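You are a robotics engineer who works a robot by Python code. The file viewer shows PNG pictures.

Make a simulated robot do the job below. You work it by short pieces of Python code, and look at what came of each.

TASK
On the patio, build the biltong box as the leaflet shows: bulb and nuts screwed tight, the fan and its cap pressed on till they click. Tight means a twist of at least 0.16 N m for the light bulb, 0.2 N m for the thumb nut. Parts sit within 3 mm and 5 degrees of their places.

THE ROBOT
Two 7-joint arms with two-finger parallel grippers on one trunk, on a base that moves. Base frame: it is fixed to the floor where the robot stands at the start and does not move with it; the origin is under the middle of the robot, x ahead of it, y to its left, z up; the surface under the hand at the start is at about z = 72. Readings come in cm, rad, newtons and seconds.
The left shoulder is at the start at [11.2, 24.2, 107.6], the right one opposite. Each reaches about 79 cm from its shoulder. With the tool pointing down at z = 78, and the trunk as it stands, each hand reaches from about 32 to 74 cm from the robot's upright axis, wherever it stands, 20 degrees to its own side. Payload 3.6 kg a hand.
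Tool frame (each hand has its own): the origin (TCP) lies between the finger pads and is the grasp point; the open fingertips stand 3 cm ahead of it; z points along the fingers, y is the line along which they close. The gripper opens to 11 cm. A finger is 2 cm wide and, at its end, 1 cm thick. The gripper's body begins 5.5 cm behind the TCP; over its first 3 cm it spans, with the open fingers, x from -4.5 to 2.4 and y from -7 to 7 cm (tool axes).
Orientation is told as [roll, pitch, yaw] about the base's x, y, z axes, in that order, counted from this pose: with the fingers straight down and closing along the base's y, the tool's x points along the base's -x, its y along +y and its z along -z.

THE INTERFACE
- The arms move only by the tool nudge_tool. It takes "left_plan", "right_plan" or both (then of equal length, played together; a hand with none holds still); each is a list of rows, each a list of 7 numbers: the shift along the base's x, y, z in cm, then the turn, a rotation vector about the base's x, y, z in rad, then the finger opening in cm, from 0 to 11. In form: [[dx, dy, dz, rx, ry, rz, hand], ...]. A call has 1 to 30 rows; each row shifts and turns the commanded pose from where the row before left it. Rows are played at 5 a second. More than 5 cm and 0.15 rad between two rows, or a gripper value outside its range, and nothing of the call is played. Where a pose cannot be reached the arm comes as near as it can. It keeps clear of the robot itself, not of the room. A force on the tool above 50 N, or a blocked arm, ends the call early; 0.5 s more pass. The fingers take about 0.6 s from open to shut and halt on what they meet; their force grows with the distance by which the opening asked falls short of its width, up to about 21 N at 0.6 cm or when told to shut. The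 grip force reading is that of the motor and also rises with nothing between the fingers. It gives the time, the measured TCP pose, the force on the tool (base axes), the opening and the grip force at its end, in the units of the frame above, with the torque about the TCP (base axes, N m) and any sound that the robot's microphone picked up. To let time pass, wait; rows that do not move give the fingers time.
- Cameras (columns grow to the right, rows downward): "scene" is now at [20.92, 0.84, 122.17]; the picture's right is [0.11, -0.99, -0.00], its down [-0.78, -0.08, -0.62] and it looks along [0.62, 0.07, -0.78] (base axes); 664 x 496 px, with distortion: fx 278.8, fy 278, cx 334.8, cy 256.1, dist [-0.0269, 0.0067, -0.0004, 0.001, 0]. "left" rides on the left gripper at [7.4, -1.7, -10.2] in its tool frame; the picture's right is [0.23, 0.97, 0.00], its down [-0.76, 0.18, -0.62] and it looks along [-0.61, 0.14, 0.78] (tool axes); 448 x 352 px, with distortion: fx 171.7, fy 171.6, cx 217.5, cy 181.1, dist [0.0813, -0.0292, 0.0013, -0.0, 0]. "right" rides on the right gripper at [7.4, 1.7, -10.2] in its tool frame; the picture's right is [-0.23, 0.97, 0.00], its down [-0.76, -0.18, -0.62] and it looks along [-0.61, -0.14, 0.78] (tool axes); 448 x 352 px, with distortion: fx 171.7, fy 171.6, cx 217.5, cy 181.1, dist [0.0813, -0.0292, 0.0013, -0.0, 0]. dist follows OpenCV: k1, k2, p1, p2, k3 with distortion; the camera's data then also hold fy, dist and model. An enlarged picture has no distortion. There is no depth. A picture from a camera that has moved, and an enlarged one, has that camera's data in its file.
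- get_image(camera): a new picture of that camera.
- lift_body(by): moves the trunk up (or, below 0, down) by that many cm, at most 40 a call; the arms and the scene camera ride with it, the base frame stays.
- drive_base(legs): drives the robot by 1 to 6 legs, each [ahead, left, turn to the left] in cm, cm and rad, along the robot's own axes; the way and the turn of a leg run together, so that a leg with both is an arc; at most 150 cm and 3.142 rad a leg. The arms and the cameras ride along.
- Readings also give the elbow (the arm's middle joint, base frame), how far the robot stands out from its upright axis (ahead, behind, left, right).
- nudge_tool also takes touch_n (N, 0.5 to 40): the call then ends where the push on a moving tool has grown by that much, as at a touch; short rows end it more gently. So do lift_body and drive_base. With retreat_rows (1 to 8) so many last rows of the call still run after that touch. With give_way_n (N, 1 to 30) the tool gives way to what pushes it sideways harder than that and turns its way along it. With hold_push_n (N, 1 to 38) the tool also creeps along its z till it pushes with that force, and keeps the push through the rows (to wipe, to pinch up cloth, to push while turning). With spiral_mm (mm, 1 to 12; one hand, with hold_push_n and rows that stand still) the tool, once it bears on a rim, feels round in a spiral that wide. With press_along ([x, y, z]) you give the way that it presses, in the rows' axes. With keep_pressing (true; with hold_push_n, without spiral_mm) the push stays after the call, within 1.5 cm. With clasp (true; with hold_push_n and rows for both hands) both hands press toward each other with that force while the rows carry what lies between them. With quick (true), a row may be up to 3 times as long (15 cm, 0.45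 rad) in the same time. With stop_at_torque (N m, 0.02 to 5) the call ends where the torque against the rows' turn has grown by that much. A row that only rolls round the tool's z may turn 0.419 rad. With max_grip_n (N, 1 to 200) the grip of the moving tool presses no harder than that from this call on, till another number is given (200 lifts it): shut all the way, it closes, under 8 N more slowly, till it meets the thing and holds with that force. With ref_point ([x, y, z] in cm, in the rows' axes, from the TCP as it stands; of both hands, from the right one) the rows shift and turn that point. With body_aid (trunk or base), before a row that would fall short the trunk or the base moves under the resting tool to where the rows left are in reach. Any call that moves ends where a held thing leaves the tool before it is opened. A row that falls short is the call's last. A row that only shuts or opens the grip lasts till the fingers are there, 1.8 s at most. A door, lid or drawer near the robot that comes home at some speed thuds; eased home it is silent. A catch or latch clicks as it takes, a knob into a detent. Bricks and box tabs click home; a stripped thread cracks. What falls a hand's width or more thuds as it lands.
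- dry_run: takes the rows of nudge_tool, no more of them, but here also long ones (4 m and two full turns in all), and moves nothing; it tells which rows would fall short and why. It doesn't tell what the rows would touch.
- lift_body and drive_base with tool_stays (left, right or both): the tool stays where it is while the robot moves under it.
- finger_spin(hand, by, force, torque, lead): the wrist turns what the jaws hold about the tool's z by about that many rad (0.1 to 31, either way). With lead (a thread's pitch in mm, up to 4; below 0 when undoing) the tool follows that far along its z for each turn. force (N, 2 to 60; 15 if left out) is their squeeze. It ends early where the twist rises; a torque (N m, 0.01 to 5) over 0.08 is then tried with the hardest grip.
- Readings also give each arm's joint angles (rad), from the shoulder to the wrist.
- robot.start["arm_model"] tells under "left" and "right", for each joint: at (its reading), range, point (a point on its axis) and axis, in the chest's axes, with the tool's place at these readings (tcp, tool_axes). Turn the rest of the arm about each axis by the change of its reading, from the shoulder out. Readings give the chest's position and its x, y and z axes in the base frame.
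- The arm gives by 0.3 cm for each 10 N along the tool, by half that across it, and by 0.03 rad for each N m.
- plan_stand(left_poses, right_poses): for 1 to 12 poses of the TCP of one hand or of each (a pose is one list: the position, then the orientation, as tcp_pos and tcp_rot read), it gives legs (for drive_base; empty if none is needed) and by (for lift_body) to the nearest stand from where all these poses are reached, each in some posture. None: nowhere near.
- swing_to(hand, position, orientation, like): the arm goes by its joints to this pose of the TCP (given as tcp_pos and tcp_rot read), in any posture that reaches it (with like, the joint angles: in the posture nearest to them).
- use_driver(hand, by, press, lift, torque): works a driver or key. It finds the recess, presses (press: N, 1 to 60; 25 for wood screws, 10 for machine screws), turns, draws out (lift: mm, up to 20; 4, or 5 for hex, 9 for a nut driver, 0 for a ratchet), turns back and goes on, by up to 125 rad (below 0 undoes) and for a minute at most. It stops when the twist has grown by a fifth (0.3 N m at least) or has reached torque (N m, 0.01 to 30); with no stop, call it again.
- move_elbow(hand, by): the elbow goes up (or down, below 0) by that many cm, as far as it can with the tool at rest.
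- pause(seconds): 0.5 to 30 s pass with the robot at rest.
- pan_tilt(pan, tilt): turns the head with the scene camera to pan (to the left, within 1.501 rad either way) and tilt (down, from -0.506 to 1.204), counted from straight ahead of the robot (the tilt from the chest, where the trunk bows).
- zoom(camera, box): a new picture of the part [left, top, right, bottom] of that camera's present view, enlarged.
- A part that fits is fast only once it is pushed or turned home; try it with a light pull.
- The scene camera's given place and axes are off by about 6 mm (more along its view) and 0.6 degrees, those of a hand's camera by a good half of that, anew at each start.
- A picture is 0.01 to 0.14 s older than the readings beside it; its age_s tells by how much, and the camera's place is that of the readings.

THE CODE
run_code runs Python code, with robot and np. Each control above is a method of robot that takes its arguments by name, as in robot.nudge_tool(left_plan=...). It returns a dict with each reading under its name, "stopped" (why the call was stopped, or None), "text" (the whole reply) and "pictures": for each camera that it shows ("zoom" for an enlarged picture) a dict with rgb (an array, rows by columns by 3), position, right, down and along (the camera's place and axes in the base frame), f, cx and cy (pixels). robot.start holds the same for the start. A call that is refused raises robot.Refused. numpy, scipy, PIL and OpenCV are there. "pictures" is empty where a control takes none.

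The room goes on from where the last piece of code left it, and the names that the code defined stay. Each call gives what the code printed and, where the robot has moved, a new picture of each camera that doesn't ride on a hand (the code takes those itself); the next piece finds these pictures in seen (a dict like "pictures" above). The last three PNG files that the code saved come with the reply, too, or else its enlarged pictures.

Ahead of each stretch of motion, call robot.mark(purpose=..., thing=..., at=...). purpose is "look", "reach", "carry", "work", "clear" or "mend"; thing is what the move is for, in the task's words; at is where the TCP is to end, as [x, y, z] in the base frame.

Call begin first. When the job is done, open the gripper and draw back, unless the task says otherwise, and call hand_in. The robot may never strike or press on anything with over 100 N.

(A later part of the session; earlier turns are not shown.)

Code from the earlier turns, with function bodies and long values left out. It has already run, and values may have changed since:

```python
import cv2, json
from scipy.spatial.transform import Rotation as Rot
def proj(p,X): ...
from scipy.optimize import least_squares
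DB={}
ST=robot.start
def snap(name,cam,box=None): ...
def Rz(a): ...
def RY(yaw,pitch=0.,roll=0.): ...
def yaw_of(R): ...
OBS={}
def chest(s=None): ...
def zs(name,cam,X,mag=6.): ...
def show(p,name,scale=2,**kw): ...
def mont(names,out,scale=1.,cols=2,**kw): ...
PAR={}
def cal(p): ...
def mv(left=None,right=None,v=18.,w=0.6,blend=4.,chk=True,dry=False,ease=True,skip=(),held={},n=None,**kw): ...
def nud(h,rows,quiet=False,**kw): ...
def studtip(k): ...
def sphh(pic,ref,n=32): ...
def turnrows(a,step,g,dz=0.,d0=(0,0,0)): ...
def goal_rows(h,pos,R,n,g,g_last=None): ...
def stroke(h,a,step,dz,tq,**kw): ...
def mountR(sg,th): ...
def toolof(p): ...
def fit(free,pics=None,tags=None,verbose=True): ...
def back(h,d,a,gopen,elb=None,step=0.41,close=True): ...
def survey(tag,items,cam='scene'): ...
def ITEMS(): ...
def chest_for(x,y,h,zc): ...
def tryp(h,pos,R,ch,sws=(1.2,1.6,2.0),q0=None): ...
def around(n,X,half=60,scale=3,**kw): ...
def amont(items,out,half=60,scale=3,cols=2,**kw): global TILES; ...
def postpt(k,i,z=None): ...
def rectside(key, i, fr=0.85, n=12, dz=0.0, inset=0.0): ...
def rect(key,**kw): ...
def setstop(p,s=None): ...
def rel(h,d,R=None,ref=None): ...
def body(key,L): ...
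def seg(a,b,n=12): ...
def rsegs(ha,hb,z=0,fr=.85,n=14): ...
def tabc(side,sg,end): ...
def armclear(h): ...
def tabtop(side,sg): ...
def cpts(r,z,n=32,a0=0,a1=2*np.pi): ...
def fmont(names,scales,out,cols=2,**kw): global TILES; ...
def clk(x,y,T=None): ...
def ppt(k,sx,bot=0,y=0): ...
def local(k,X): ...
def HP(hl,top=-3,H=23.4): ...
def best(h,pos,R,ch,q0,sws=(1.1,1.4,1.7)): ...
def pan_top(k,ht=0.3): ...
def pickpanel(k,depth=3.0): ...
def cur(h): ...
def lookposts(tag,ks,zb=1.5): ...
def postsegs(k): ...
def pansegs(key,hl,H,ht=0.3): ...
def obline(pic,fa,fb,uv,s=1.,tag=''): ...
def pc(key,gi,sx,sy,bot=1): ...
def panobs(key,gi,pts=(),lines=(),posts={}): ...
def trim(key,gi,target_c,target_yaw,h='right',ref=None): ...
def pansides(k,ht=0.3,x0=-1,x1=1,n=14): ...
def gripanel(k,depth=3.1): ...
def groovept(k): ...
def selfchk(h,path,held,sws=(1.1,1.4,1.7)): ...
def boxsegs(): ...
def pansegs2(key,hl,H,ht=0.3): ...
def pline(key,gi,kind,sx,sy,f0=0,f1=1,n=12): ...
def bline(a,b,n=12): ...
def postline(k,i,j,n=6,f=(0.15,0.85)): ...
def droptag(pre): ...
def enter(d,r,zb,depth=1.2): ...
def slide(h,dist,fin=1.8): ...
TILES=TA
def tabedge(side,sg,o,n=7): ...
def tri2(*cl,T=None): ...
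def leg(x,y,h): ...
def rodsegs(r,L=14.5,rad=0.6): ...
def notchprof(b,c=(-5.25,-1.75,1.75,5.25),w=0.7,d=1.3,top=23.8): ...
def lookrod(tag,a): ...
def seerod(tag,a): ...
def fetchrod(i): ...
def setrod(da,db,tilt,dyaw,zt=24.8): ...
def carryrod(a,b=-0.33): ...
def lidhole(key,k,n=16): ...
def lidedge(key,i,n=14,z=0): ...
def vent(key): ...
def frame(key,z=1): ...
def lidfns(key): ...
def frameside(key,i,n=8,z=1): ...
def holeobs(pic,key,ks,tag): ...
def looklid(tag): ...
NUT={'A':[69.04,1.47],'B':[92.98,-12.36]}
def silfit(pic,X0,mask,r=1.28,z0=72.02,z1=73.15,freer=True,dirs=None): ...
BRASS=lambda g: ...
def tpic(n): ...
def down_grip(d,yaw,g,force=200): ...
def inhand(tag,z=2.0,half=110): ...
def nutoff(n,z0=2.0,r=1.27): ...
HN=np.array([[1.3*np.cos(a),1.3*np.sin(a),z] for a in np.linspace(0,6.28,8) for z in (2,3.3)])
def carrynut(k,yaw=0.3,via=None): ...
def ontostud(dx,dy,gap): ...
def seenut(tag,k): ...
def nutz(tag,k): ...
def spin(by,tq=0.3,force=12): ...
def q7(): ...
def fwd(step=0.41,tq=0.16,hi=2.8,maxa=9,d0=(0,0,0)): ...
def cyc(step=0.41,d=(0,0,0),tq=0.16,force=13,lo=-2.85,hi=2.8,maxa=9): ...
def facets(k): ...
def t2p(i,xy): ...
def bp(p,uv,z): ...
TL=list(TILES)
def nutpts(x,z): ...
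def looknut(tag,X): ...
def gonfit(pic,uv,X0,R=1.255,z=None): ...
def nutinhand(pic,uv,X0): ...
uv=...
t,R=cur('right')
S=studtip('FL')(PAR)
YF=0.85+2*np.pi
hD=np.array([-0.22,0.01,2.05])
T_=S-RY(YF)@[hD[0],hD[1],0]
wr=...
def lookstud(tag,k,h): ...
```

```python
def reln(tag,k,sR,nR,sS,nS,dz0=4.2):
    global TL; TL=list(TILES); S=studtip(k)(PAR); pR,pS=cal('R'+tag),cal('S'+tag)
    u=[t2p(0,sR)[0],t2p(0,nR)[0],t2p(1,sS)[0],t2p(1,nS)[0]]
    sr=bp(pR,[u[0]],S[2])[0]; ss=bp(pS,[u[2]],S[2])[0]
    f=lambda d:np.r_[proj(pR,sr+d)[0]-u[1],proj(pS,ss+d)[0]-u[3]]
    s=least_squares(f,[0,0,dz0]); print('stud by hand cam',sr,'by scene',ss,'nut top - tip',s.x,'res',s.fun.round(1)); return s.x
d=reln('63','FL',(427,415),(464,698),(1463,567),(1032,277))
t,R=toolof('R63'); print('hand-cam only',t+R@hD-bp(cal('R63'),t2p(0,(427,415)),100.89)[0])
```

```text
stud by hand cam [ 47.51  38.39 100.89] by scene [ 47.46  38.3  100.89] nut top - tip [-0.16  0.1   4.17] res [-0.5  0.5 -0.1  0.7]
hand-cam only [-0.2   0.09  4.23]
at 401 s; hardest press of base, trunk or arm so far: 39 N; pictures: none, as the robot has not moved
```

```python
def ontostud(dx,dy,top):
    """top: height of the nut's top over the stud's tip"""
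    t,R=cur('right'); r=Rot.from_matrix(RY(yaw_of(R))@R.T).as_rotvec(); r[2]=0
    c=np.cross(r,R@[0,0,3.0]); a=top-1.4-0.5
    rows=[[dx-c[0],dy-c[1],-a*0.3,*r,0],[0,0,-a*0.4,0,0,0,0],[0,0,-a*0.3,0,0,0,0]]+[[0,0,-0.22,0,0,0,0]]*8
    o=nud('right',rows,touch_n=3); t1=cur('right')[0]; print(t1,'went',t1-t,'-> top over tip about %.2f'%(top+t1[2]-t[2])); return o
o=ontostud(0.17,-0.10,4.18)
def seen_(tag,k,fn='z1.png'):
    S=studtip(k)(PAR); zs('R'+tag,'right',S+[0,0,0.3],5); zs('S'+tag,'scene',S+[0,0,0.3],6); setstop('R'+tag); setstop('S'+tag)
    amont([('R'+tag,S+[0,0,.3]),('S'+tag,S+[0,0,0.3])],fn,130,2.2,2,pts=[S+[0,0,z] for z in (0.2,0.6,1.0,1.4)])
seen_('64','FL')
```

```text
t 404.3 stopped: stopped in row 10 (right hand): the force on the tool changed by as much as was asked; the commanded pose now lies on the row's line, as far along as the tool got {}
  right [47.4, 38.24, 103.53] [-0.001, 0.0, 0.848] F [-0.4, 2.2, -1.1] T [0.1, 0.04, -0.01] gap 2.33 20.9 elb [58.23, 11.43, 117.74] q [ 1.91 -0.09 -1.43  1.36 -2.2   2.14 -2.67]
  TEXT: right joints allow a turn about the tool's z of: [5.934, -0.349] | hardest press of base, trunk or arm so far: 39 N | stops so far: 1 | stopped in row 10 (right hand): the force on the tool changed by as much as was asked; the commanded pose now lies on the row's line, as far along as the tool got
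[ 47.38  38.17 103.55] went [ 0.21 -0.15 -3.63] -> top over tip about 0.55
at 404 s; hardest press of base, trunk or arm so far: 39 N; pictures: scene, z1.png
```

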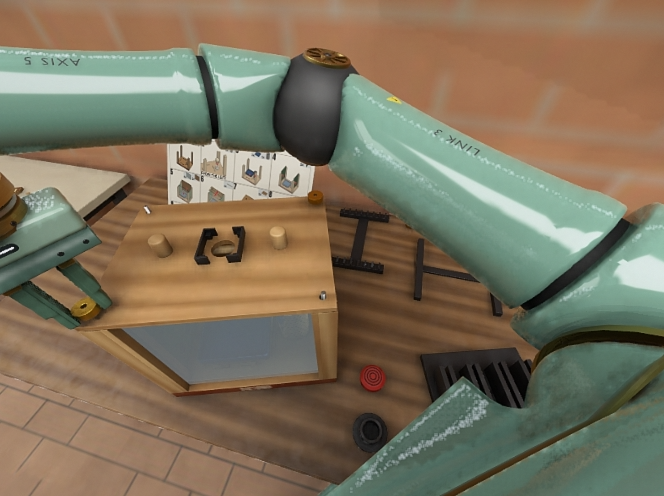

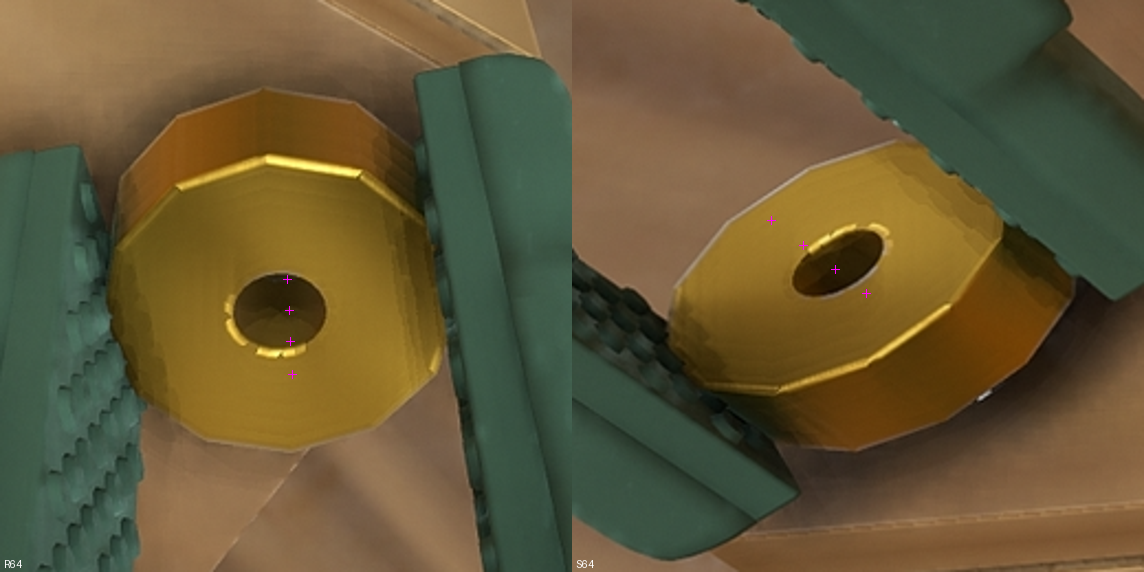

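```python
def stroke(a,e=(0,0),d0=(0,0,0),tq=0.3,step=0.41,tail=(),**kw):
    """turn clockwise by a about an axis that lies e (world xy) from the TCP"""
    rows=turnrows(-a,step,0,dz=-0.1*a/6.283,d0=d0); e=np.array([e[0],e[1],0.]); y0=q7()
    for r in rows:
        e2=Rz(r[5])@e; r[0]+=e[0]-e2[0]; r[1]+=e[1]-e2[1]; e=e2
    o=nud('right',rows+list(tail),quiet=True,stop_at_torque=tq,**kw)
    print('t',o['clock'],'q7 %.2f->%.2f'%(y0,q7()),'a %.2f'%a,'F',o['right_wrist_force'],'T',o['right_ft_torque'],'gap',o['right_finger_gap'],'tcp',o['right_tcp_pos'],'elb',o['right_elbow'],'q',o['right_joint angles'],o['stopped'] and o['stopped'][:70])
    return o
t,R=cur('right'); robot.mark(purpose='work',thing='thumb nut',at=[float(S[0]),float(S[1]),103.1])
o=stroke(5.4,e=(R@[-0.22,0,0])[:2],d0=(0,0.03,-0.03)); TURN=5.4
seen_('65','FL')
```

```text
t 407.6 q7 -2.67->2.60 a 5.40 F [0.2, 1.9, -0.9] T [0.03, 0.01, 0.04] gap 2.33 tcp [47.62, 38.15, 103.4] elb [58.07, 12.32, 114.86] q [1.777, -0.105, -1.283, 1.37, -2.496, 2.344, 2.597] None
at 408 s; hardest press of base, trunk or arm so far: 39 N; pictures: scene, z1.png
```

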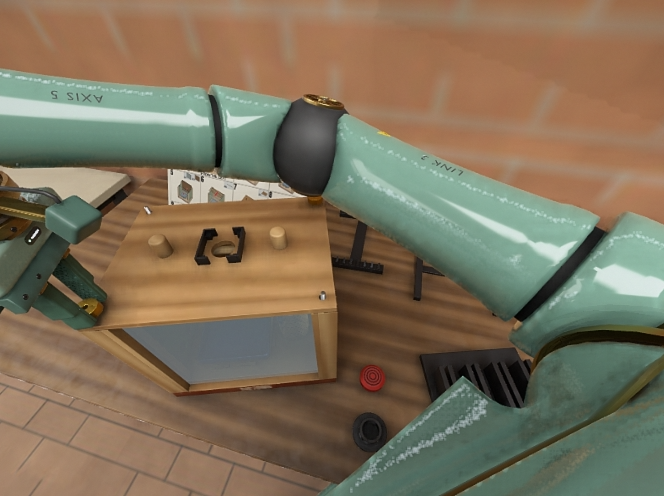

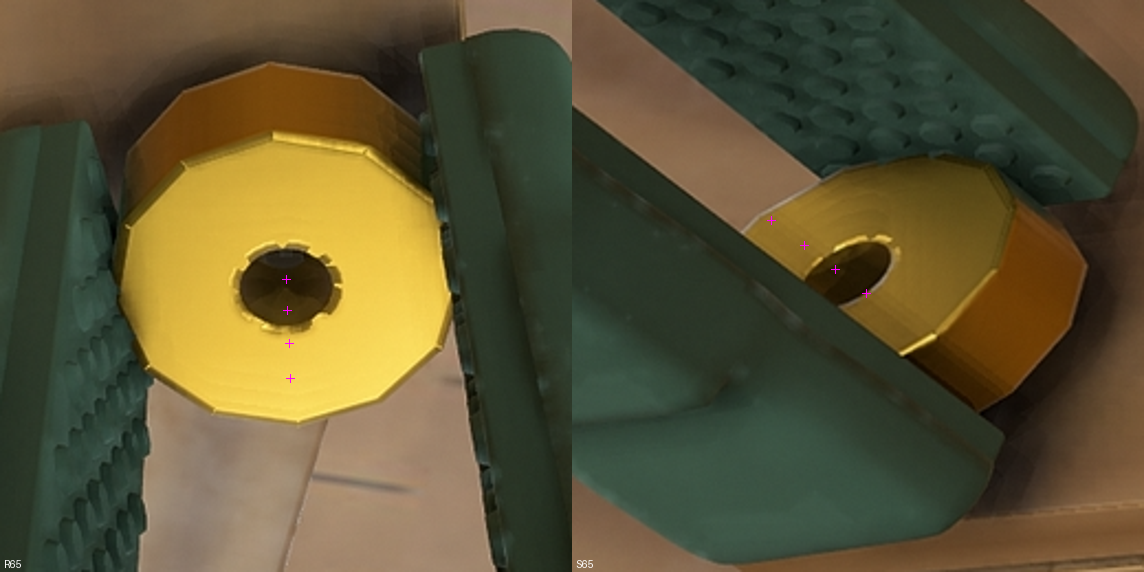

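```python
def back(a=5.236,d=(0,0,0)):
    rows=[[0,0,0,0,0,0,3.7]]+turnrows(a,0.41,3.7,d0=d)+[[0,0,0,0,0,0,0]]
    o=nud('right',rows,quiet=True)
    print(' back t',o['clock'],'q7 %.2f'%q7(),'F',o['right_wrist_force'],'T',o['right_ft_torque'],'gap',o['right_finger_gap'],'tcp',o['right_tcp_pos'],'elb',o['right_elbow'],o['stopped'] and o['stopped'][:70]); return o
def ease():
    F=np.array(ST['right_wrist_force']); return (F[0]*0.015,F[1]*0.015,0)
t,R=cur('right'); d=R@[-0.22,0,0]+ease(); d[2]=-0.05; print(d)
o=back(5.236,d)
if not o['stopped'] and o['right_elbow'][2]>112:
    o=stroke(5.236,d0=ease()); TURN+=5.236
seen_('66','FL')
```

```text
[-0.03  0.25 -0.05]
Traceback (most recent call last):
  File "code156", line 8, in <module>
    o=back(5.236,d)
  File "code156", line 3, in back
    o=nud('right',rows,quiet=True)
  File "code20", line 32, in nud
    o=robot.nudge_tool(**{h+'_plan':[[float(x) for x in r] for r in rows]},**kw); state(o); GR[h]=float(rows[-1][6])
Refused: row 2 steps farther than a row can; nothing moved
at 408 s; hardest press of base, trunk or arm so far: 39 N; pictures: scene
```

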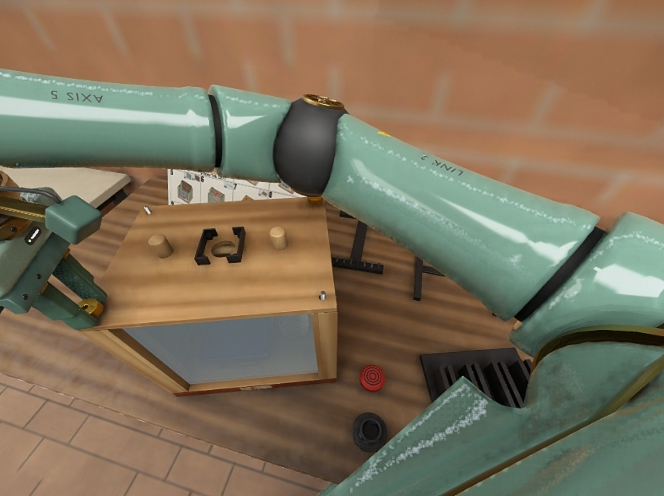

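```python
def back(a=5.236,d=(0,0,0)):
    tr=turnrows(a,0.41,3.7)
    for r in tr[:8]:
        for k in range(3): r[k]+=d[k]/8
    rows=[[0,0,0,0,0,0,3.7]]+tr+[[0,0,0,0,0,0,0]]
    o=nud('right',rows,quiet=True)
    print(' back t',o['clock'],'q7 %.2f'%q7(),'F',o['right_wrist_force'],'T',o['right_ft_torque'],'gap',o['right_finger_gap'],'tcp',o['right_tcp_pos'],'elb',o['right_elbow'],o['stopped'] and o['stopped'][:70]); return o
def ease(): 
    F=np.array(ST['right_wrist_force']); v=np.array([F[0]*0.015,F[1]*0.015,0]); return v*min(1,0.045/max(np.linalg.norm(v),1e-6))
o=back(5.236,d)
if not o['stopped'] and o['right_elbow'][2]>112:
    o=stroke(5.236,d0=ease()); TURN+=5.236
seen_('66','FL')
```

```text
back t 411.8 q7 -2.40 F [0.9, -1.4, -0.5] T [0.04, -0.04, 0.01] gap 2.48 tcp [47.51, 38.37, 103.4] elb [56.71, 10.91, 123.29] None
t 415.0 q7 -2.40->2.62 a 5.24 F [-1.7, 1.7, 2.4] T [0.03, 0.01, 0.04] gap 2.49 tcp [47.51, 38.31, 103.29] elb [57.99, 12.5, 114.87] q [1.799, -0.11, -1.306, 1.356, -2.45, 2.313, 2.618] None
at 415 s; hardest press of base, trunk or arm so far: 39 N; pictures: scene, z1.png
```

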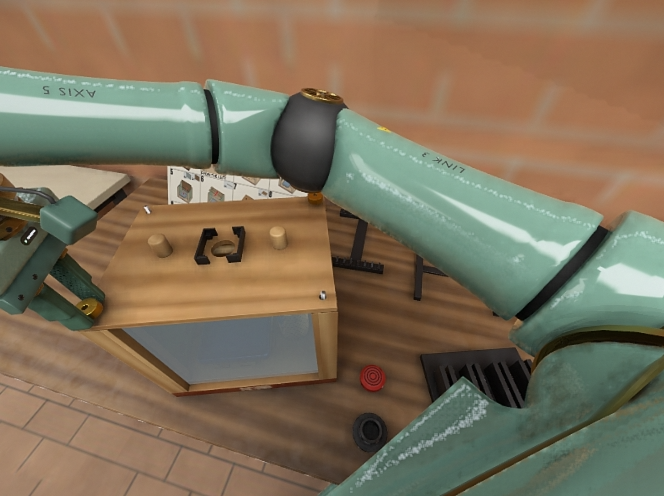

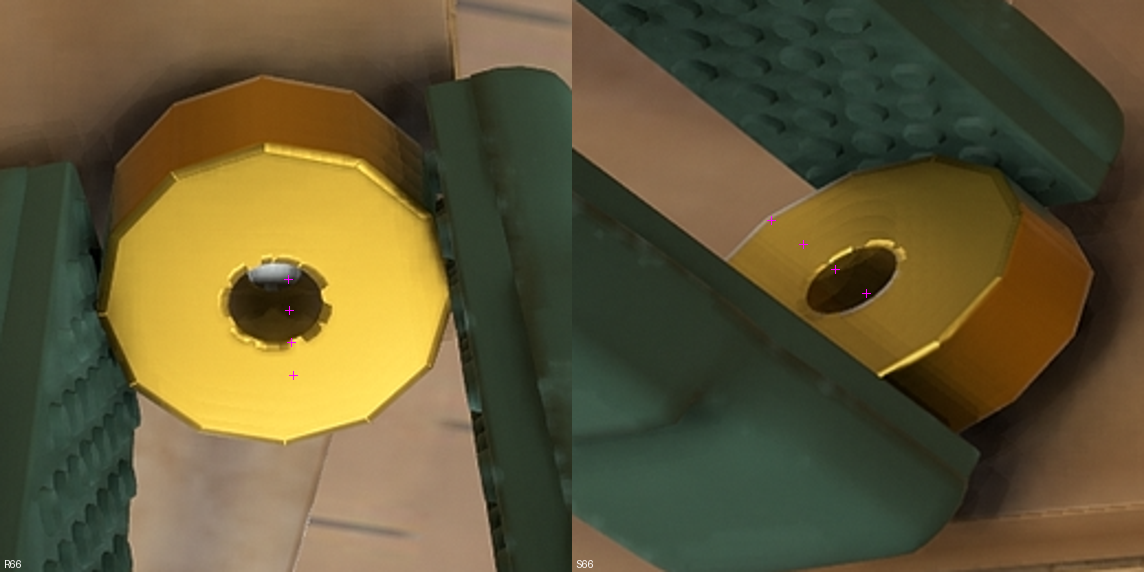

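```python
for i in range(2):
    o=back(5.236,ease())
    if o['stopped'] or o['right_elbow'][2]<112: break
    o=stroke(5.236,d0=ease()); TURN+=5.236
    if o['stopped']: break
print(TURN); seen_('67','FL')
```

```text
back t 419.2 q7 -2.40 F [0.1, 1.3, 0.9] T [0.01, -0.01, 0.05] gap 2.46 tcp [47.55, 38.31, 103.27] elb [56.92, 10.89, 123.53] None
t 422.5 q7 -2.40->2.64 a 5.24 F [-1.1, -4.2, -0.3] T [-0.2, -0.02, -0.01] gap 2.34 tcp [47.61, 38.19, 103.28] elb [58.0, 11.75, 115.34] q [1.819, -0.103, -1.325, 1.36, -2.409, 2.286, 2.644] None
 back t 427.4 q7 -2.39 F [-1.4, 2.3, -0.1] T [0.06, 0.04, 0.01] gap 2.46 tcp [47.6, 38.33, 103.15] elb [56.8, 10.89, 123.51] None
t 430.6 q7 -2.39->2.65 a 5.24 F [-4.2, 1.1, 1.9] T [0.01, 0.03, 0.02] gap 2.43 tcp [47.44, 38.23, 103.07] elb [58.09, 11.99, 115.5] q [1.817, -0.098, -1.335, 1.365, -2.389, 2.262, 2.655] None
21.108
at 431 s; hardest press of base, trunk or arm so far: 39 N; pictures: scene, z1.png
```

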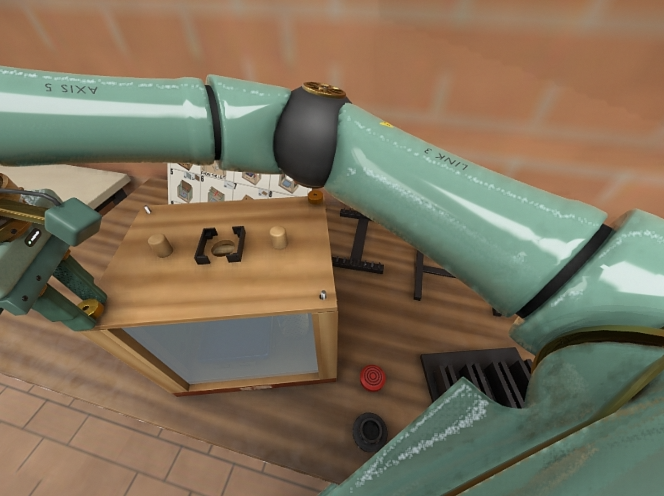

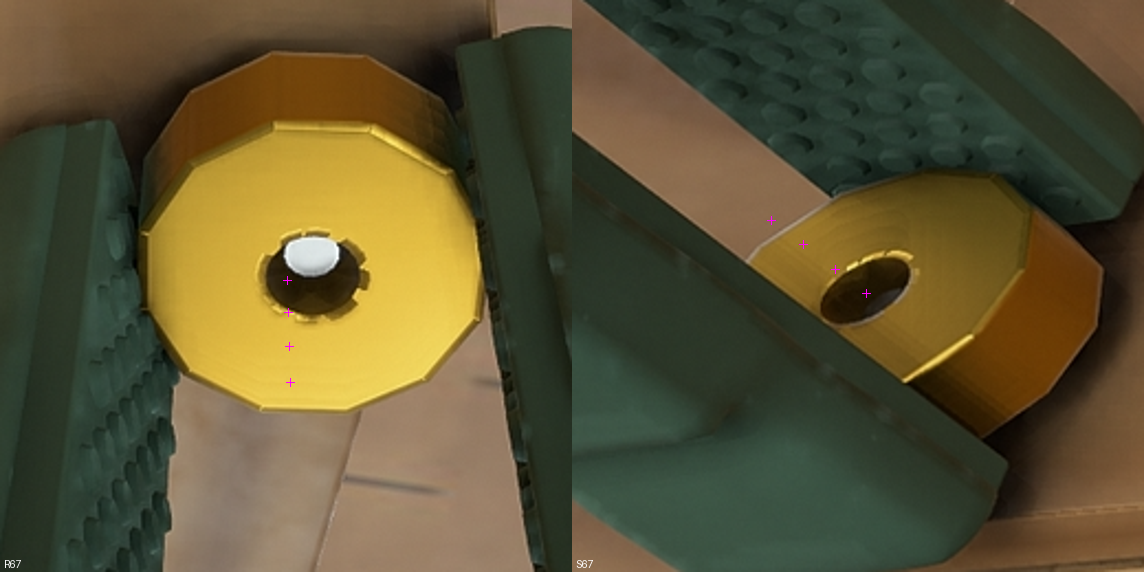

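```python
def last(fast=2.9,n=14,tq=0.25):
    y0=yaw_of(cur('right')[1]); q0=q7()
    rows=turnrows(-fast,0.41,0,dz=-0.1*fast/6.283,d0=ease())+[[0,0,0,0,0,-0.12,0]]*n
    o=nud('right',rows,quiet=True,stop_at_torque=tq); a=(y0-yaw_of(cur('right')[1]))%(2*np.pi)
    print('t',o['clock'],'turned %.2f'%a,'q7 %.2f'%q7(),'F',o['right_wrist_force'],'T',o['right_ft_torque'],'gap',o['right_finger_gap'],'tcp',o['right_tcp_pos'],'elb',o['right_elbow'],o['stopped'] and o['stopped'][:70]); return o,a
def finish():
    return nud('right',[[0,0,0,0,0,-0.07,0]]*7+[[0,0,0,0,0,-0.05,4.2],[0,0,0,0,0,-0.03,4.2]],stop_at_torque=0.75)
o=back(5.236,ease())
o,a=last(); TURN+=a; print(TURN); seen_('68','FL')
```

```text
back t 435.6 q7 -2.38 F [-0.2, 1.7, 0.7] T [0.03, 0.0, 0.06] gap 2.5 tcp [47.41, 38.25, 103.04] elb [57.12, 10.9, 123.64] None
t 440.5 turned 4.58 q7 2.07 F [1.6, 1.6, -0.9] T [-0.02, 0.0, 0.03] gap 2.5 tcp [47.65, 38.25, 102.89] elb [57.87, 12.05, 116.74] None
25.686307454835994
at 440 s; hardest press of base, trunk or arm so far: 39 N; pictures: scene, z1.png
```

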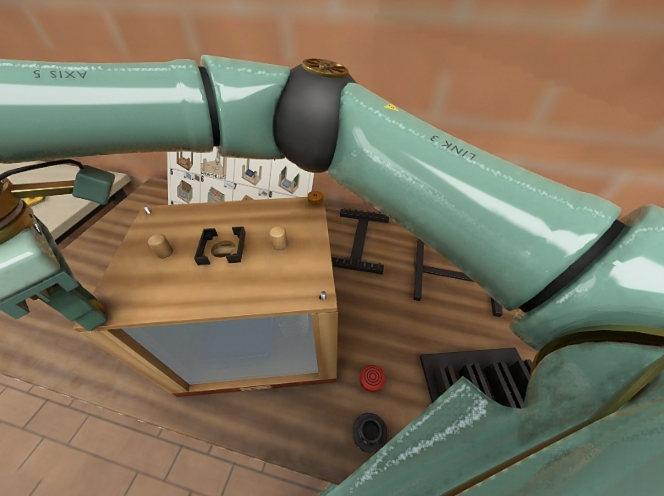

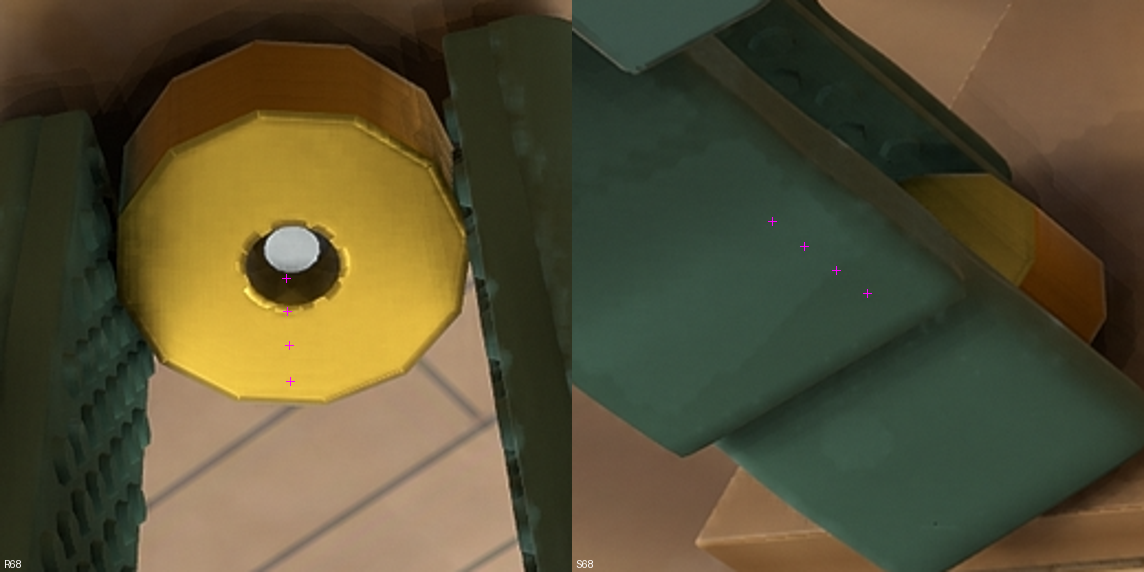

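```python
amont([('Rx1',t2p_:=(251,208)),('R66',proj(cal('R66'),S+[0,0,.3])[0]),('R67',proj(cal('R67'),S+[0,0,.3])[0]+[8,-4]),('R68',proj(cal('R68'),S+[0,0,.3])[0]+[0,-8])],'z1.png',36,6,4); print(TILES)
```

```text
[('Rx1', 0, 0, 432, 215, 172, 6), ('R66', 432, 0, 432, 212, 165, 6), ('R67', 864, 0, 432, 220, 162, 6), ('R68', 1296, 0, 432, 213, 159, 6)]
at 440 s; hardest press of base, trunk or arm so far: 39 N; pictures: z1.png
```

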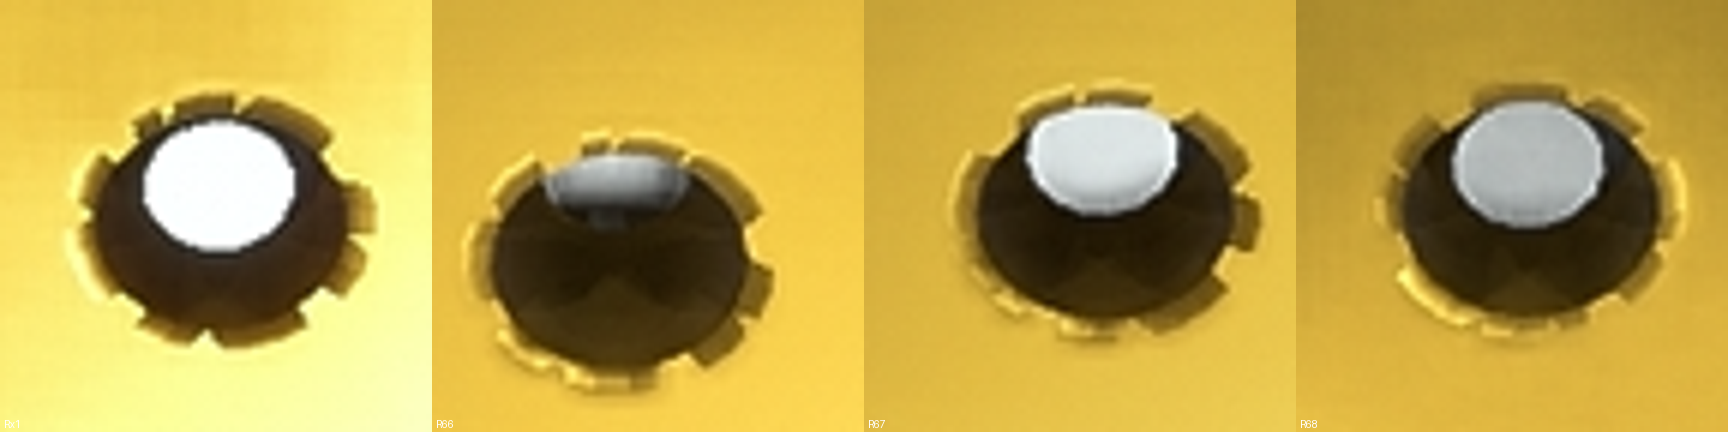

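```python
o=back(4.712,ease())
o,a=last(3.3,11); TURN+=a; print(TURN); seen_('69','FL')
amont([('Rx1',(251,208)),('R69',proj(cal('R69'),S+[0,0,.3])[0])],'z2.png',45,6,2)
```

```text
back t 444.4 q7 -2.51 F [0.3, -0.7, 0.5] T [-0.09, 0.06, 0.04] gap 2.5 tcp [47.58, 38.29, 102.94] elb [56.81, 10.85, 123.79] None
t 446.7 turned 2.70 q7 0.15 F [0.8, -0.2, -1.0] T [-0.06, -0.02, -0.05] gap 2.34 tcp [47.62, 38.33, 102.96] elb [57.83, 11.27, 121.34] stopped in row 10 (right hand): the torque grew by the amount asked; t
28.38904594949893
at 447 s; hardest press of base, trunk or arm so far: 39 N; pictures: scene, z1.png, z2.png
```

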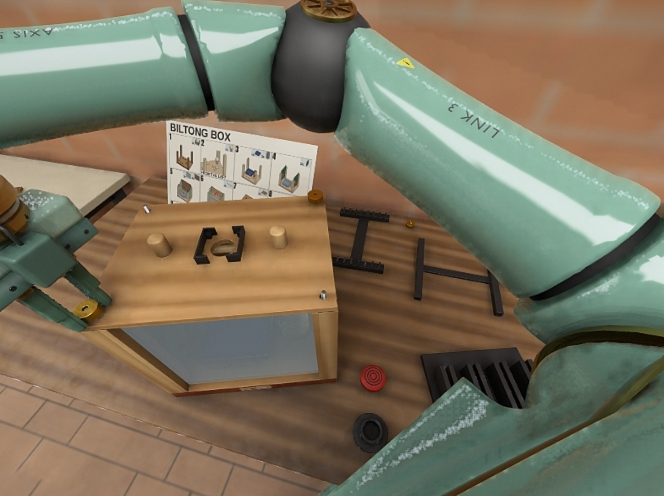

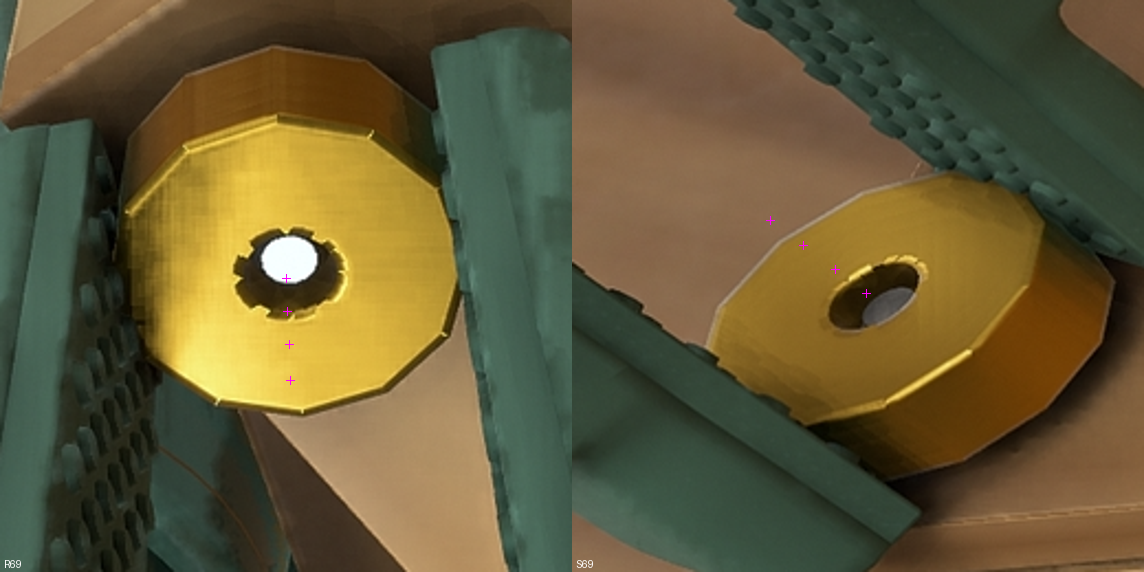

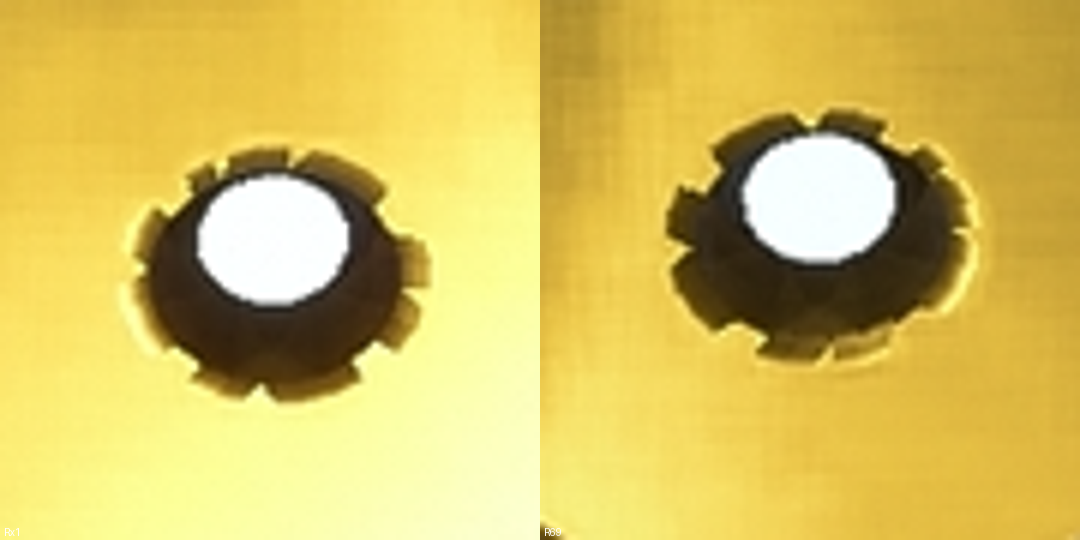

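```python
o=finish(); seen_('70','FL','z2.png')
snap('S70w','scene')
for n in ['S0','S11','S12','S32','S44','S49','Sx0']: print(n,DB[n]['position'],DB[n]['along'])
mont(['S11','S32','Sx0','R61w'],'z1.png',1.4,cols=2)
```

```text
t 449.2 stopped: None {}
  right [47.46, 38.3, 102.98] [0.0, 0.0, -2.448] F [0.2, 1.0, -0.6] T [0.02, 0.02, 0.0] gap 4.26 0.0 elb [58.04, 11.38, 120.61] q [ 2.01 -0.09 -1.57  1.36 -1.97  1.95  0.7 ]
  TEXT: right joints allow a turn about the tool's z of: [2.618, -3.665] | hardest press of base, trunk or arm so far: 39 N | stops so far: 1
S0 [ 20.92   0.84 122.17] [ 0.62  0.07 -0.78]
S11 [ 14.87   0.86 135.69] [ 0.62  0.07 -0.78]
S12 [ 33.64  25.76 135.7 ] [ 0.62  0.07 -0.78]
S32 [ 26.93   7.48 143.32] [ 0.66 -0.   -0.75]
S44 [ 31.66  10.63 128.19] [ 0.66 -0.   -0.75]
S49 [ 31.58  10.58 128.4 ] [ 0.66 -0.   -0.75]
Sx0 [ 31.65  10.65 128.3 ] [ 0.66 -0.   -0.75]
at 449 s; hardest press of base, trunk or arm so far: 39 N; pictures: scene, z2.png, z1.png
```

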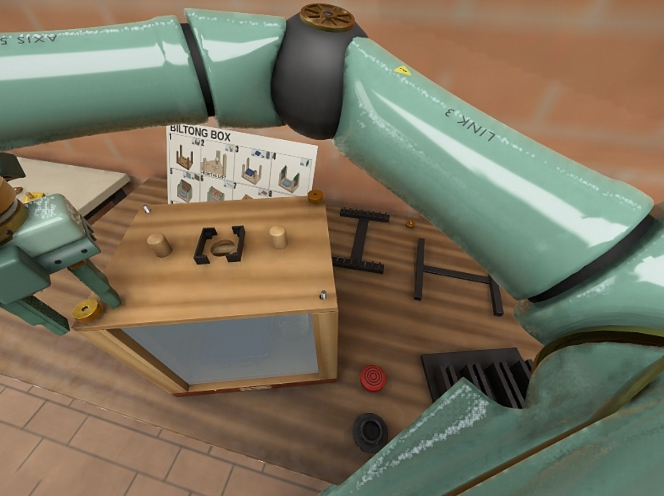

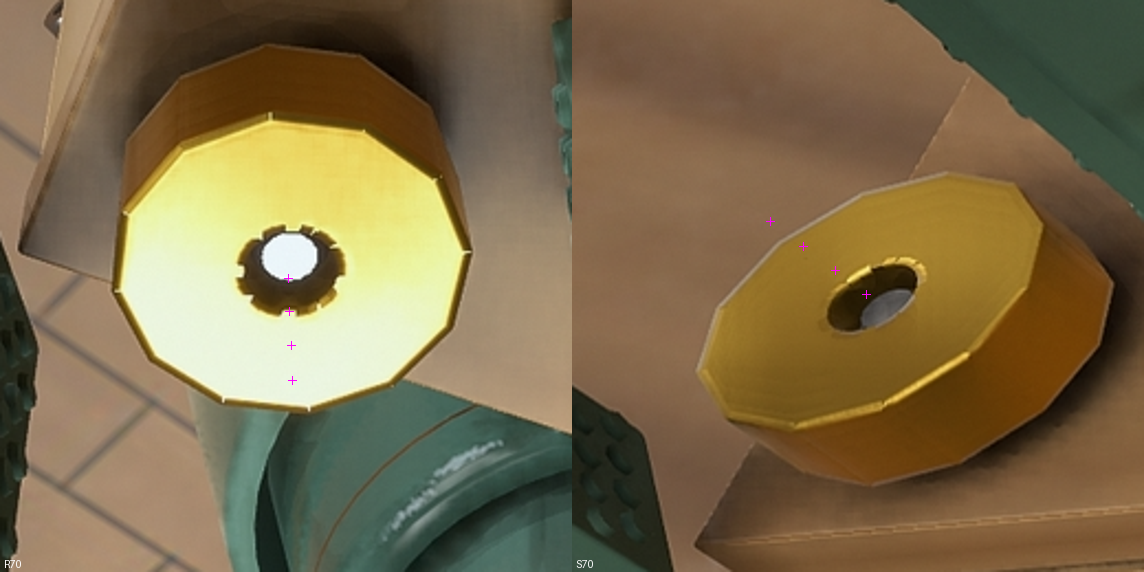

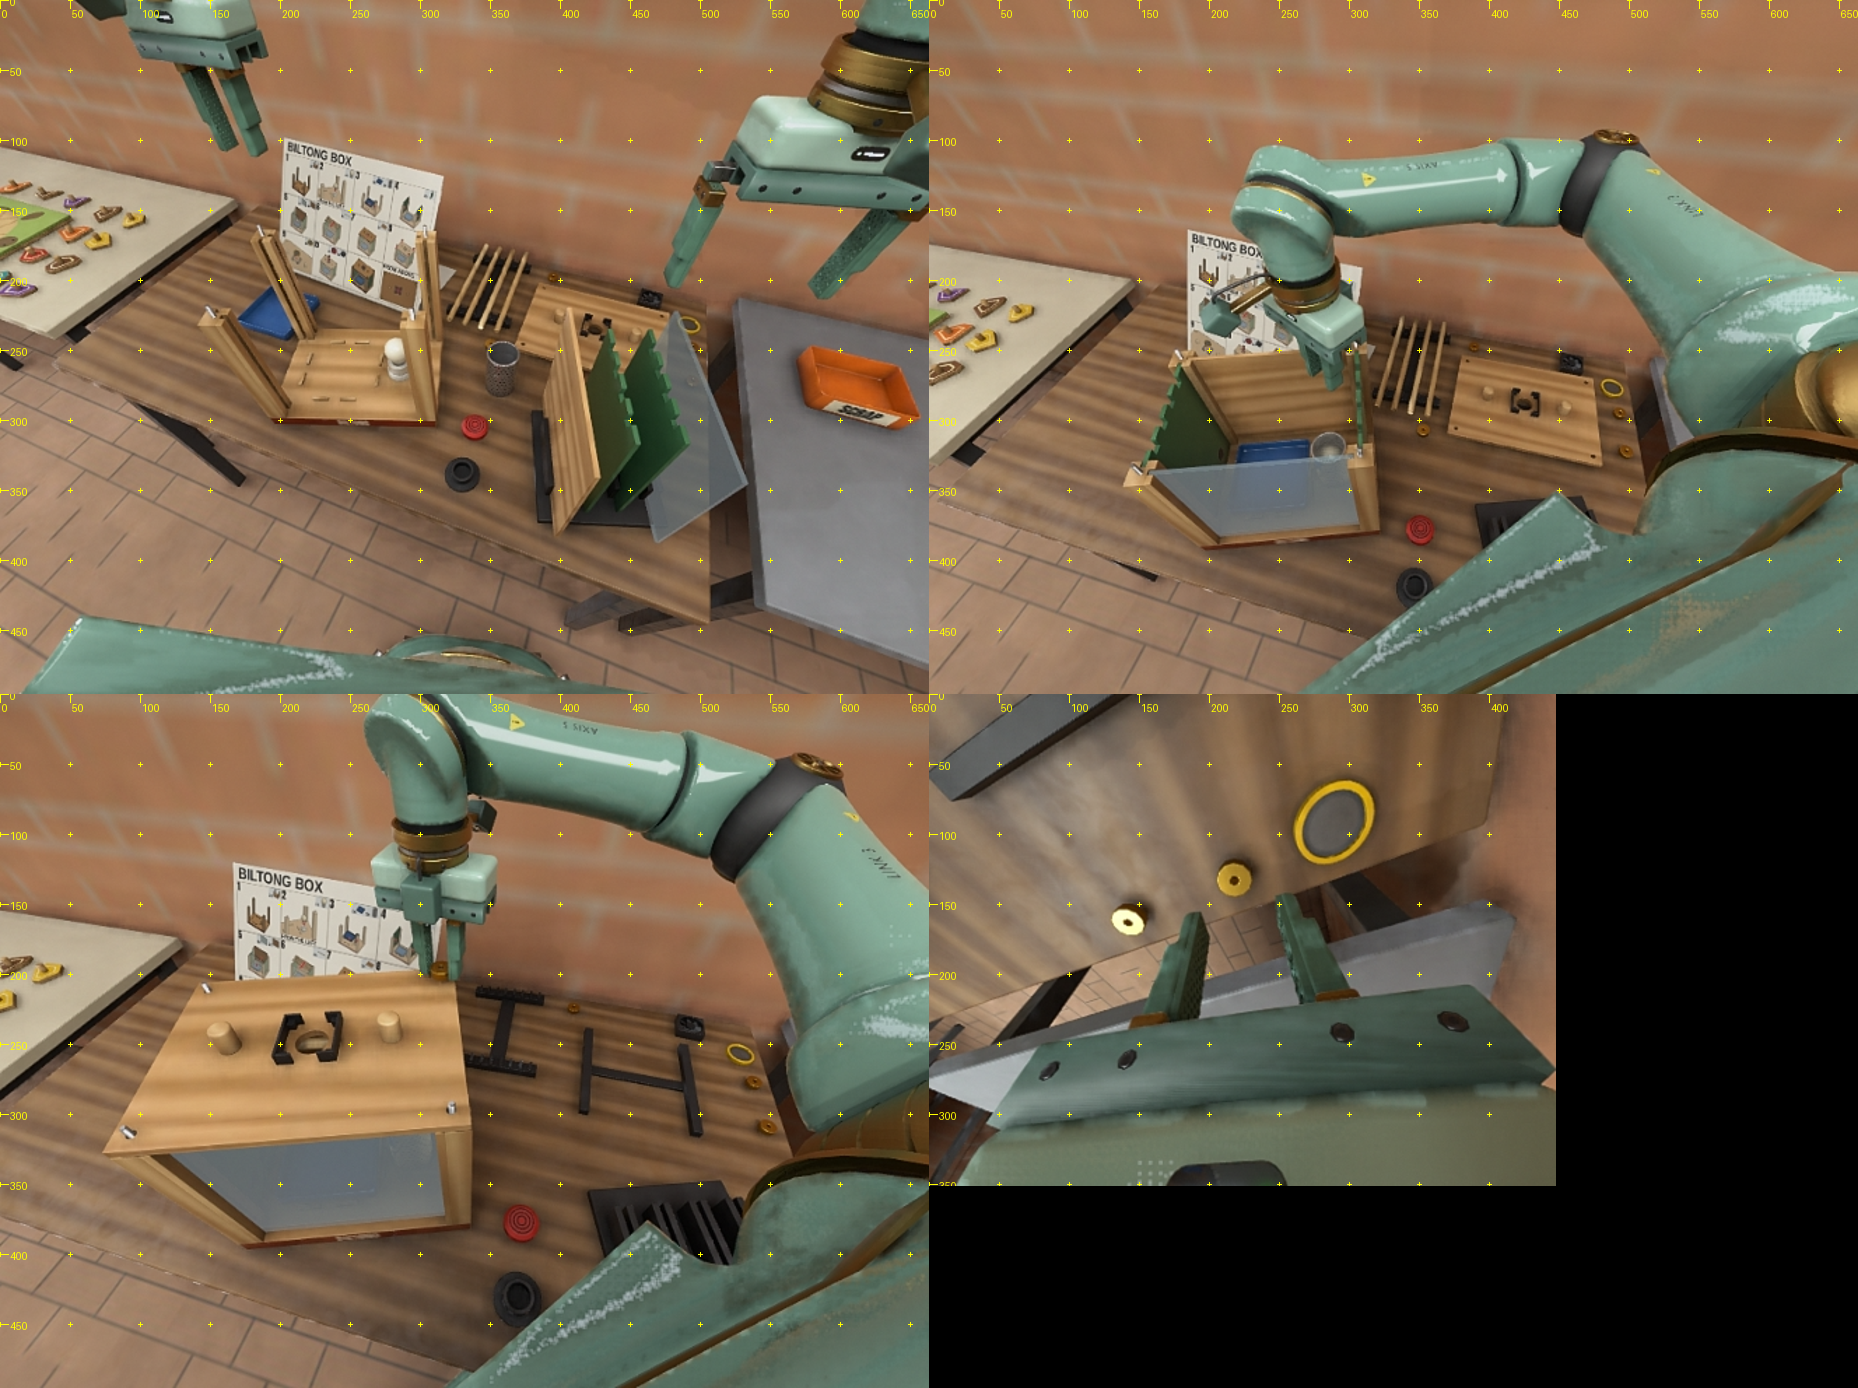

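```python
pS=cal('S60fan'); e1=bp(pS,[(0,663-498),(556,749-498)],72.0); pB=cal('S60B'); e2=bp(pB,[(1530-1328,193),(1990-1328,261)],72.0); print(e1,e2)
E0=e1[1]; u_=e2[0]-e1[1]; u_/=np.linalg.norm(u_); n_=np.array([u_[1],-u_[0],0]); print(u_,n_, 'nutB behind edge',(np.r_[NUT['B'],72]-E0)@n_,'fan',(np.r_[87.7,-35.2,72]-E0)@n_)
def wallimg(n,d):
    p=cal(n); s,z=np.meshgrid(np.arange(-5,60,0.25),np.arange(112,74,-0.25)); X=E0+n_*d+s.reshape(-1,1)*u_; X[:,2]=z.ravel()
    uv=proj(p,X).astype(np.float32).reshape(*s.shape,2); return cv2.remap(p['rgb'],uv[...,0],uv[...,1],cv2.INTER_LINEAR)
snapname='S61w'
def feat(im):
    im=im.astype(np.float32); m=((im[...,0]>im[...,1]+8)&(im[...,0]>110)).astype(np.float32); m=cv2.erode(m,np.ones((9,9)))
    g=im[...,2]/(im[...,0]+1); g=g-cv2.GaussianBlur(g*m,(0,0),10)/(cv2.GaussianBlur(m,(0,0),10)+1e-6); return g*m,m
for a,b in [('S11','S12'),('S11','Sx0'),('S12','Sx0'),('S0','S12')]:
    r=[]
    for d in np.arange(-2,20,1.):
        (g1,m1),(g2,m2)=feat(wallimg(a,d)),feat(wallimg(b,d)); m=m1*m2; r.append((g1*g2*m).sum()/np.sqrt((g1*g1*m).sum()*(g2*g2*m).sum()))
    print(a,b,np.argmax(r)-2,np.round(r,2))
```

```text
[[ 94.35 -23.05  72.  ]
 [ 87.97 -48.7   72.  ]] [[ 98.22  -7.38  72.  ]
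 [ 92.91 -29.74  72.  ]]
[0.24 0.97 0.  ] [ 0.97 -0.24  0.  ] nutB behind edge -3.6678699498174225 fan -3.5132924779593875
S11 S12 2 [0.83 0.89 0.93 0.96 0.97 0.95 0.92 0.89 0.86 0.83 0.8  0.77 0.74 0.72 0.69 0.67 0.64 0.61 0.58 0.55 0.52 0.48]
S11 Sx0 2 [0.93 0.95 0.96 0.97 0.97 0.97 0.96 0.95 0.94 0.92 0.91 0.89 0.87 0.85 0.83 0.81 0.79 0.78 0.76 0.74 0.73 0.72]
S12 Sx0 2 [0.89 0.92 0.94 0.96 0.96 0.95 0.93 0.91 0.87 0.84 0.79 0.75 0.71 0.67 0.63 0.59 0.54 0.5  0.46 0.42 0.38 0.34]
S0 S12 2 [ 0.66  0.79  0.89  0.95  0.97  0.93  0.86  0.76  0.65  0.53  0.4   0.27  0.15  0.03 -0.08 -0.18 -0.27 -0.35 -0.42 -0.48 -0.52 -0.56]
at 449 s; hardest press of base, trunk or arm so far: 39 N; pictures: none, as the robot has not moved
```

```python
print(OBS['lid'])
WY=np.arctan2(n_[1],n_[0]); print(WY)
def lean(yaw,a): return Rot.from_rotvec(-a*u_).as_matrix()@RY(yaw)
print(lean(0,0.3)@[0,0,1])
ch=chest(); q=np.array(ST['right_joint angles'])
for name,X in [('B',[*NUT['B'],75.3]),('fan',[87.7,-35.2,75.5])]:
  for a in (0.2,0.35):
    for yaw in (WY,WY-0.4):
        for q7_ in (-2.5,):
            q0=np.array([1.6,1.2,-1.5,.8,-2.1,1.4,q7_]); print(name,a,round(yaw,2)); tryp('right',X,lean(yaw,a),ch,sws=(1.4,1.9,2.4),q0=q0)
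```

```text
(array([58.03, 25.83, 87.2 ]), array([11.  , 15.  , 12.45]), np.float64(0.08819226910407903))
-0.24317806310170986
[ 0.29 -0.07 -0.96]
B 0.2 -0.24
  right [ 93.15 -12.59  75.3 ] sw 1.4 err 0.000 [ 1.08  0.95 -0.96  0.87 -2.41  1.4  -2.83] minmargin 0.17 elb [ 63.01 -20.63 101.42]
  right [ 93.15 -12.59  75.3 ] sw 1.9 err 0.000 [ 1.43  1.   -1.71  0.87 -1.89  1.14 -2.69] minmargin 0.32 elb [ 64.67 -20.3  106.07]
  right [ 93.15 -12.59  75.3 ] sw 2.4 err 0.000 [ 1.73  0.9  -2.42  0.87 -1.32  0.89 -2.68] minmargin 0.15 elb [ 66.15 -17.64 109.96]
B 0.2 -0.64
  right [ 93.15 -12.59  75.3 ] sw 1.4 err 0.000 [ 1.08  0.95 -0.96  0.87 -2.41  1.4  -2.43] minmargin 0.46 elb [ 63.01 -20.64 101.42]
  right [ 93.15 -12.59  75.3 ] sw 1.9 err 0.000 [ 1.43  1.   -1.71  0.87 -1.89  1.14 -2.29] minmargin 0.72 elb [ 64.67 -20.31 106.07]
  right [ 93.15 -12.59  75.3 ] sw 2.4 err 0.000 [ 1.73  0.9  -2.42  0.87 -1.32  0.89 -2.28] minmargin 0.15 elb [ 66.15 -17.65 109.96]
B 0.35 -0.24
  right [ 93.15 -12.59  75.3 ] sw 1.4 err 0.000 [ 0.94  1.01 -0.87  1.07 -2.55  1.3  -2.63] minmargin 0.31 elb [ 61.55 -23.   100.57]
  right [ 93.15 -12.59  75.3 ] sw 1.9 err 0.000 [ 1.41  1.08 -1.71  1.07 -2.1   1.02 -2.4 ] minmargin 0.60 elb [ 63.84 -22.55 106.42]
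  right [ 93.15 -12.59  75.3 ] sw 2.4 err 0.000 [ 1.8   0.95 -2.49  1.07 -1.6   0.71 -2.29] minmargin 0.08 elb [ 65.83 -19.15 111.33]
B 0.35 -0.64
  right [ 93.15 -12.59  75.3 ] sw 1.4 err 0.000 [ 0.94  1.01 -0.87  1.07 -2.55  1.3  -2.23] minmargin 0.31 elb [ 61.55 -23.   100.57]
  right [ 93.15 -12.59  75.3 ] sw 1.9 err 0.000 [ 1.41  1.08 -1.71  1.07 -2.1   1.02 -2.  ] minmargin 0.76 elb [ 63.84 -22.55 106.42]
  right [ 93.15 -12.59  75.3 ] sw 2.4 err 0.000 [ 1.8   0.95 -2.49  1.07 -1.6   0.71 -1.89] minmargin 0.08 elb [ 65.83 -19.15 111.33]
fan 0.2 -0.24
  right [ 87.7 -35.2  75.5] sw 1.4 err 0.286 [ 0.4   1.19 -0.19  0.84 -2.3   1.35 -3.  ] minmargin 0.00 elb [ 56.28 -30.81 101.59]
  right [ 87.7 -35.2  75.5] sw 1.9 err 0.170 [ 0.77  1.35 -1.01  0.84 -1.77  1.09 -3.  ] minmargin 0.00 elb [ 57.85 -31.18 106.06]
  right [ 87.7 -35.2  75.5] sw 2.4 err 0.197 [ 1.65  1.33 -2.33  0.84 -1.18  0.86 -3.  ] minmargin 0.00 elb [ 60.2  -29.46 109.82]
fan 0.2 -0.64
  right [ 87.7 -35.2  75.5] sw 1.4 err 0.000 [ 0.4   1.19 -0.2   0.84 -2.3   1.35 -2.89] minmargin 0.11 elb [ 56.3  -30.8  101.59]
  right [ 87.7 -35.2  75.5] sw 1.9 err 0.000 [ 0.77  1.35 -1.01  0.84 -1.77  1.09 -2.77] minmargin 0.23 elb [ 57.86 -31.17 106.06]
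  right [ 87.7 -35.2  75.5] sw 2.4 err 0.000 [ 1.64  1.33 -2.33  0.84 -1.18  0.86 -2.8 ] minmargin 0.20 elb [ 60.2  -29.45 109.8 ]
fan 0.35 -0.24
  right [ 87.7 -35.2  75.5] sw 1.4 err 0.106 [ 0.1   1.17  0.07  1.05 -2.36  1.19 -3.  ] minmargin 0.00 elb [ 53.4  -32.82 100.72]
  right [ 87.7 -35.2  75.5] sw 1.9 err 0.000 [ 0.3   1.4  -0.56  1.04 -1.89  0.89 -2.93] minmargin 0.07 elb [ 55.57 -33.4  106.44]
  right [ 87.7 -35.2  75.5] sw 2.4 err 0.000 [ 1.87  1.4  -2.56  1.05 -1.33  0.59 -2.91] minmargin 0.01 elb [ 58.76 -31.28 111.25]
fan 0.35 -0.64
  right [ 87.7 -35.2  75.5] sw 1.4 err 0.000 [ 0.1   1.17  0.07  1.04 -2.36  1.19 -2.71] minmargin 0.29 elb [ 53.41 -32.82 100.72]
  right [ 87.7 -35.2  75.5] sw 1.9 err 0.000 [ 0.3   1.4  -0.56  1.04 -1.89  0.89 -2.53] minmargin 0.47 elb [ 55.57 -33.41 106.44]
  right [ 87.7 -35.2  75.5] sw 2.4 err 0.000 [ 1.87  1.4  -2.56  1.05 -1.33  0.59 -2.51] minmargin 0.01 elb [ 58.76 -31.28 111.25]
at 449 s; hardest press of base, trunk or arm so far: 39 N; pictures: none, as the robot has not moved
```

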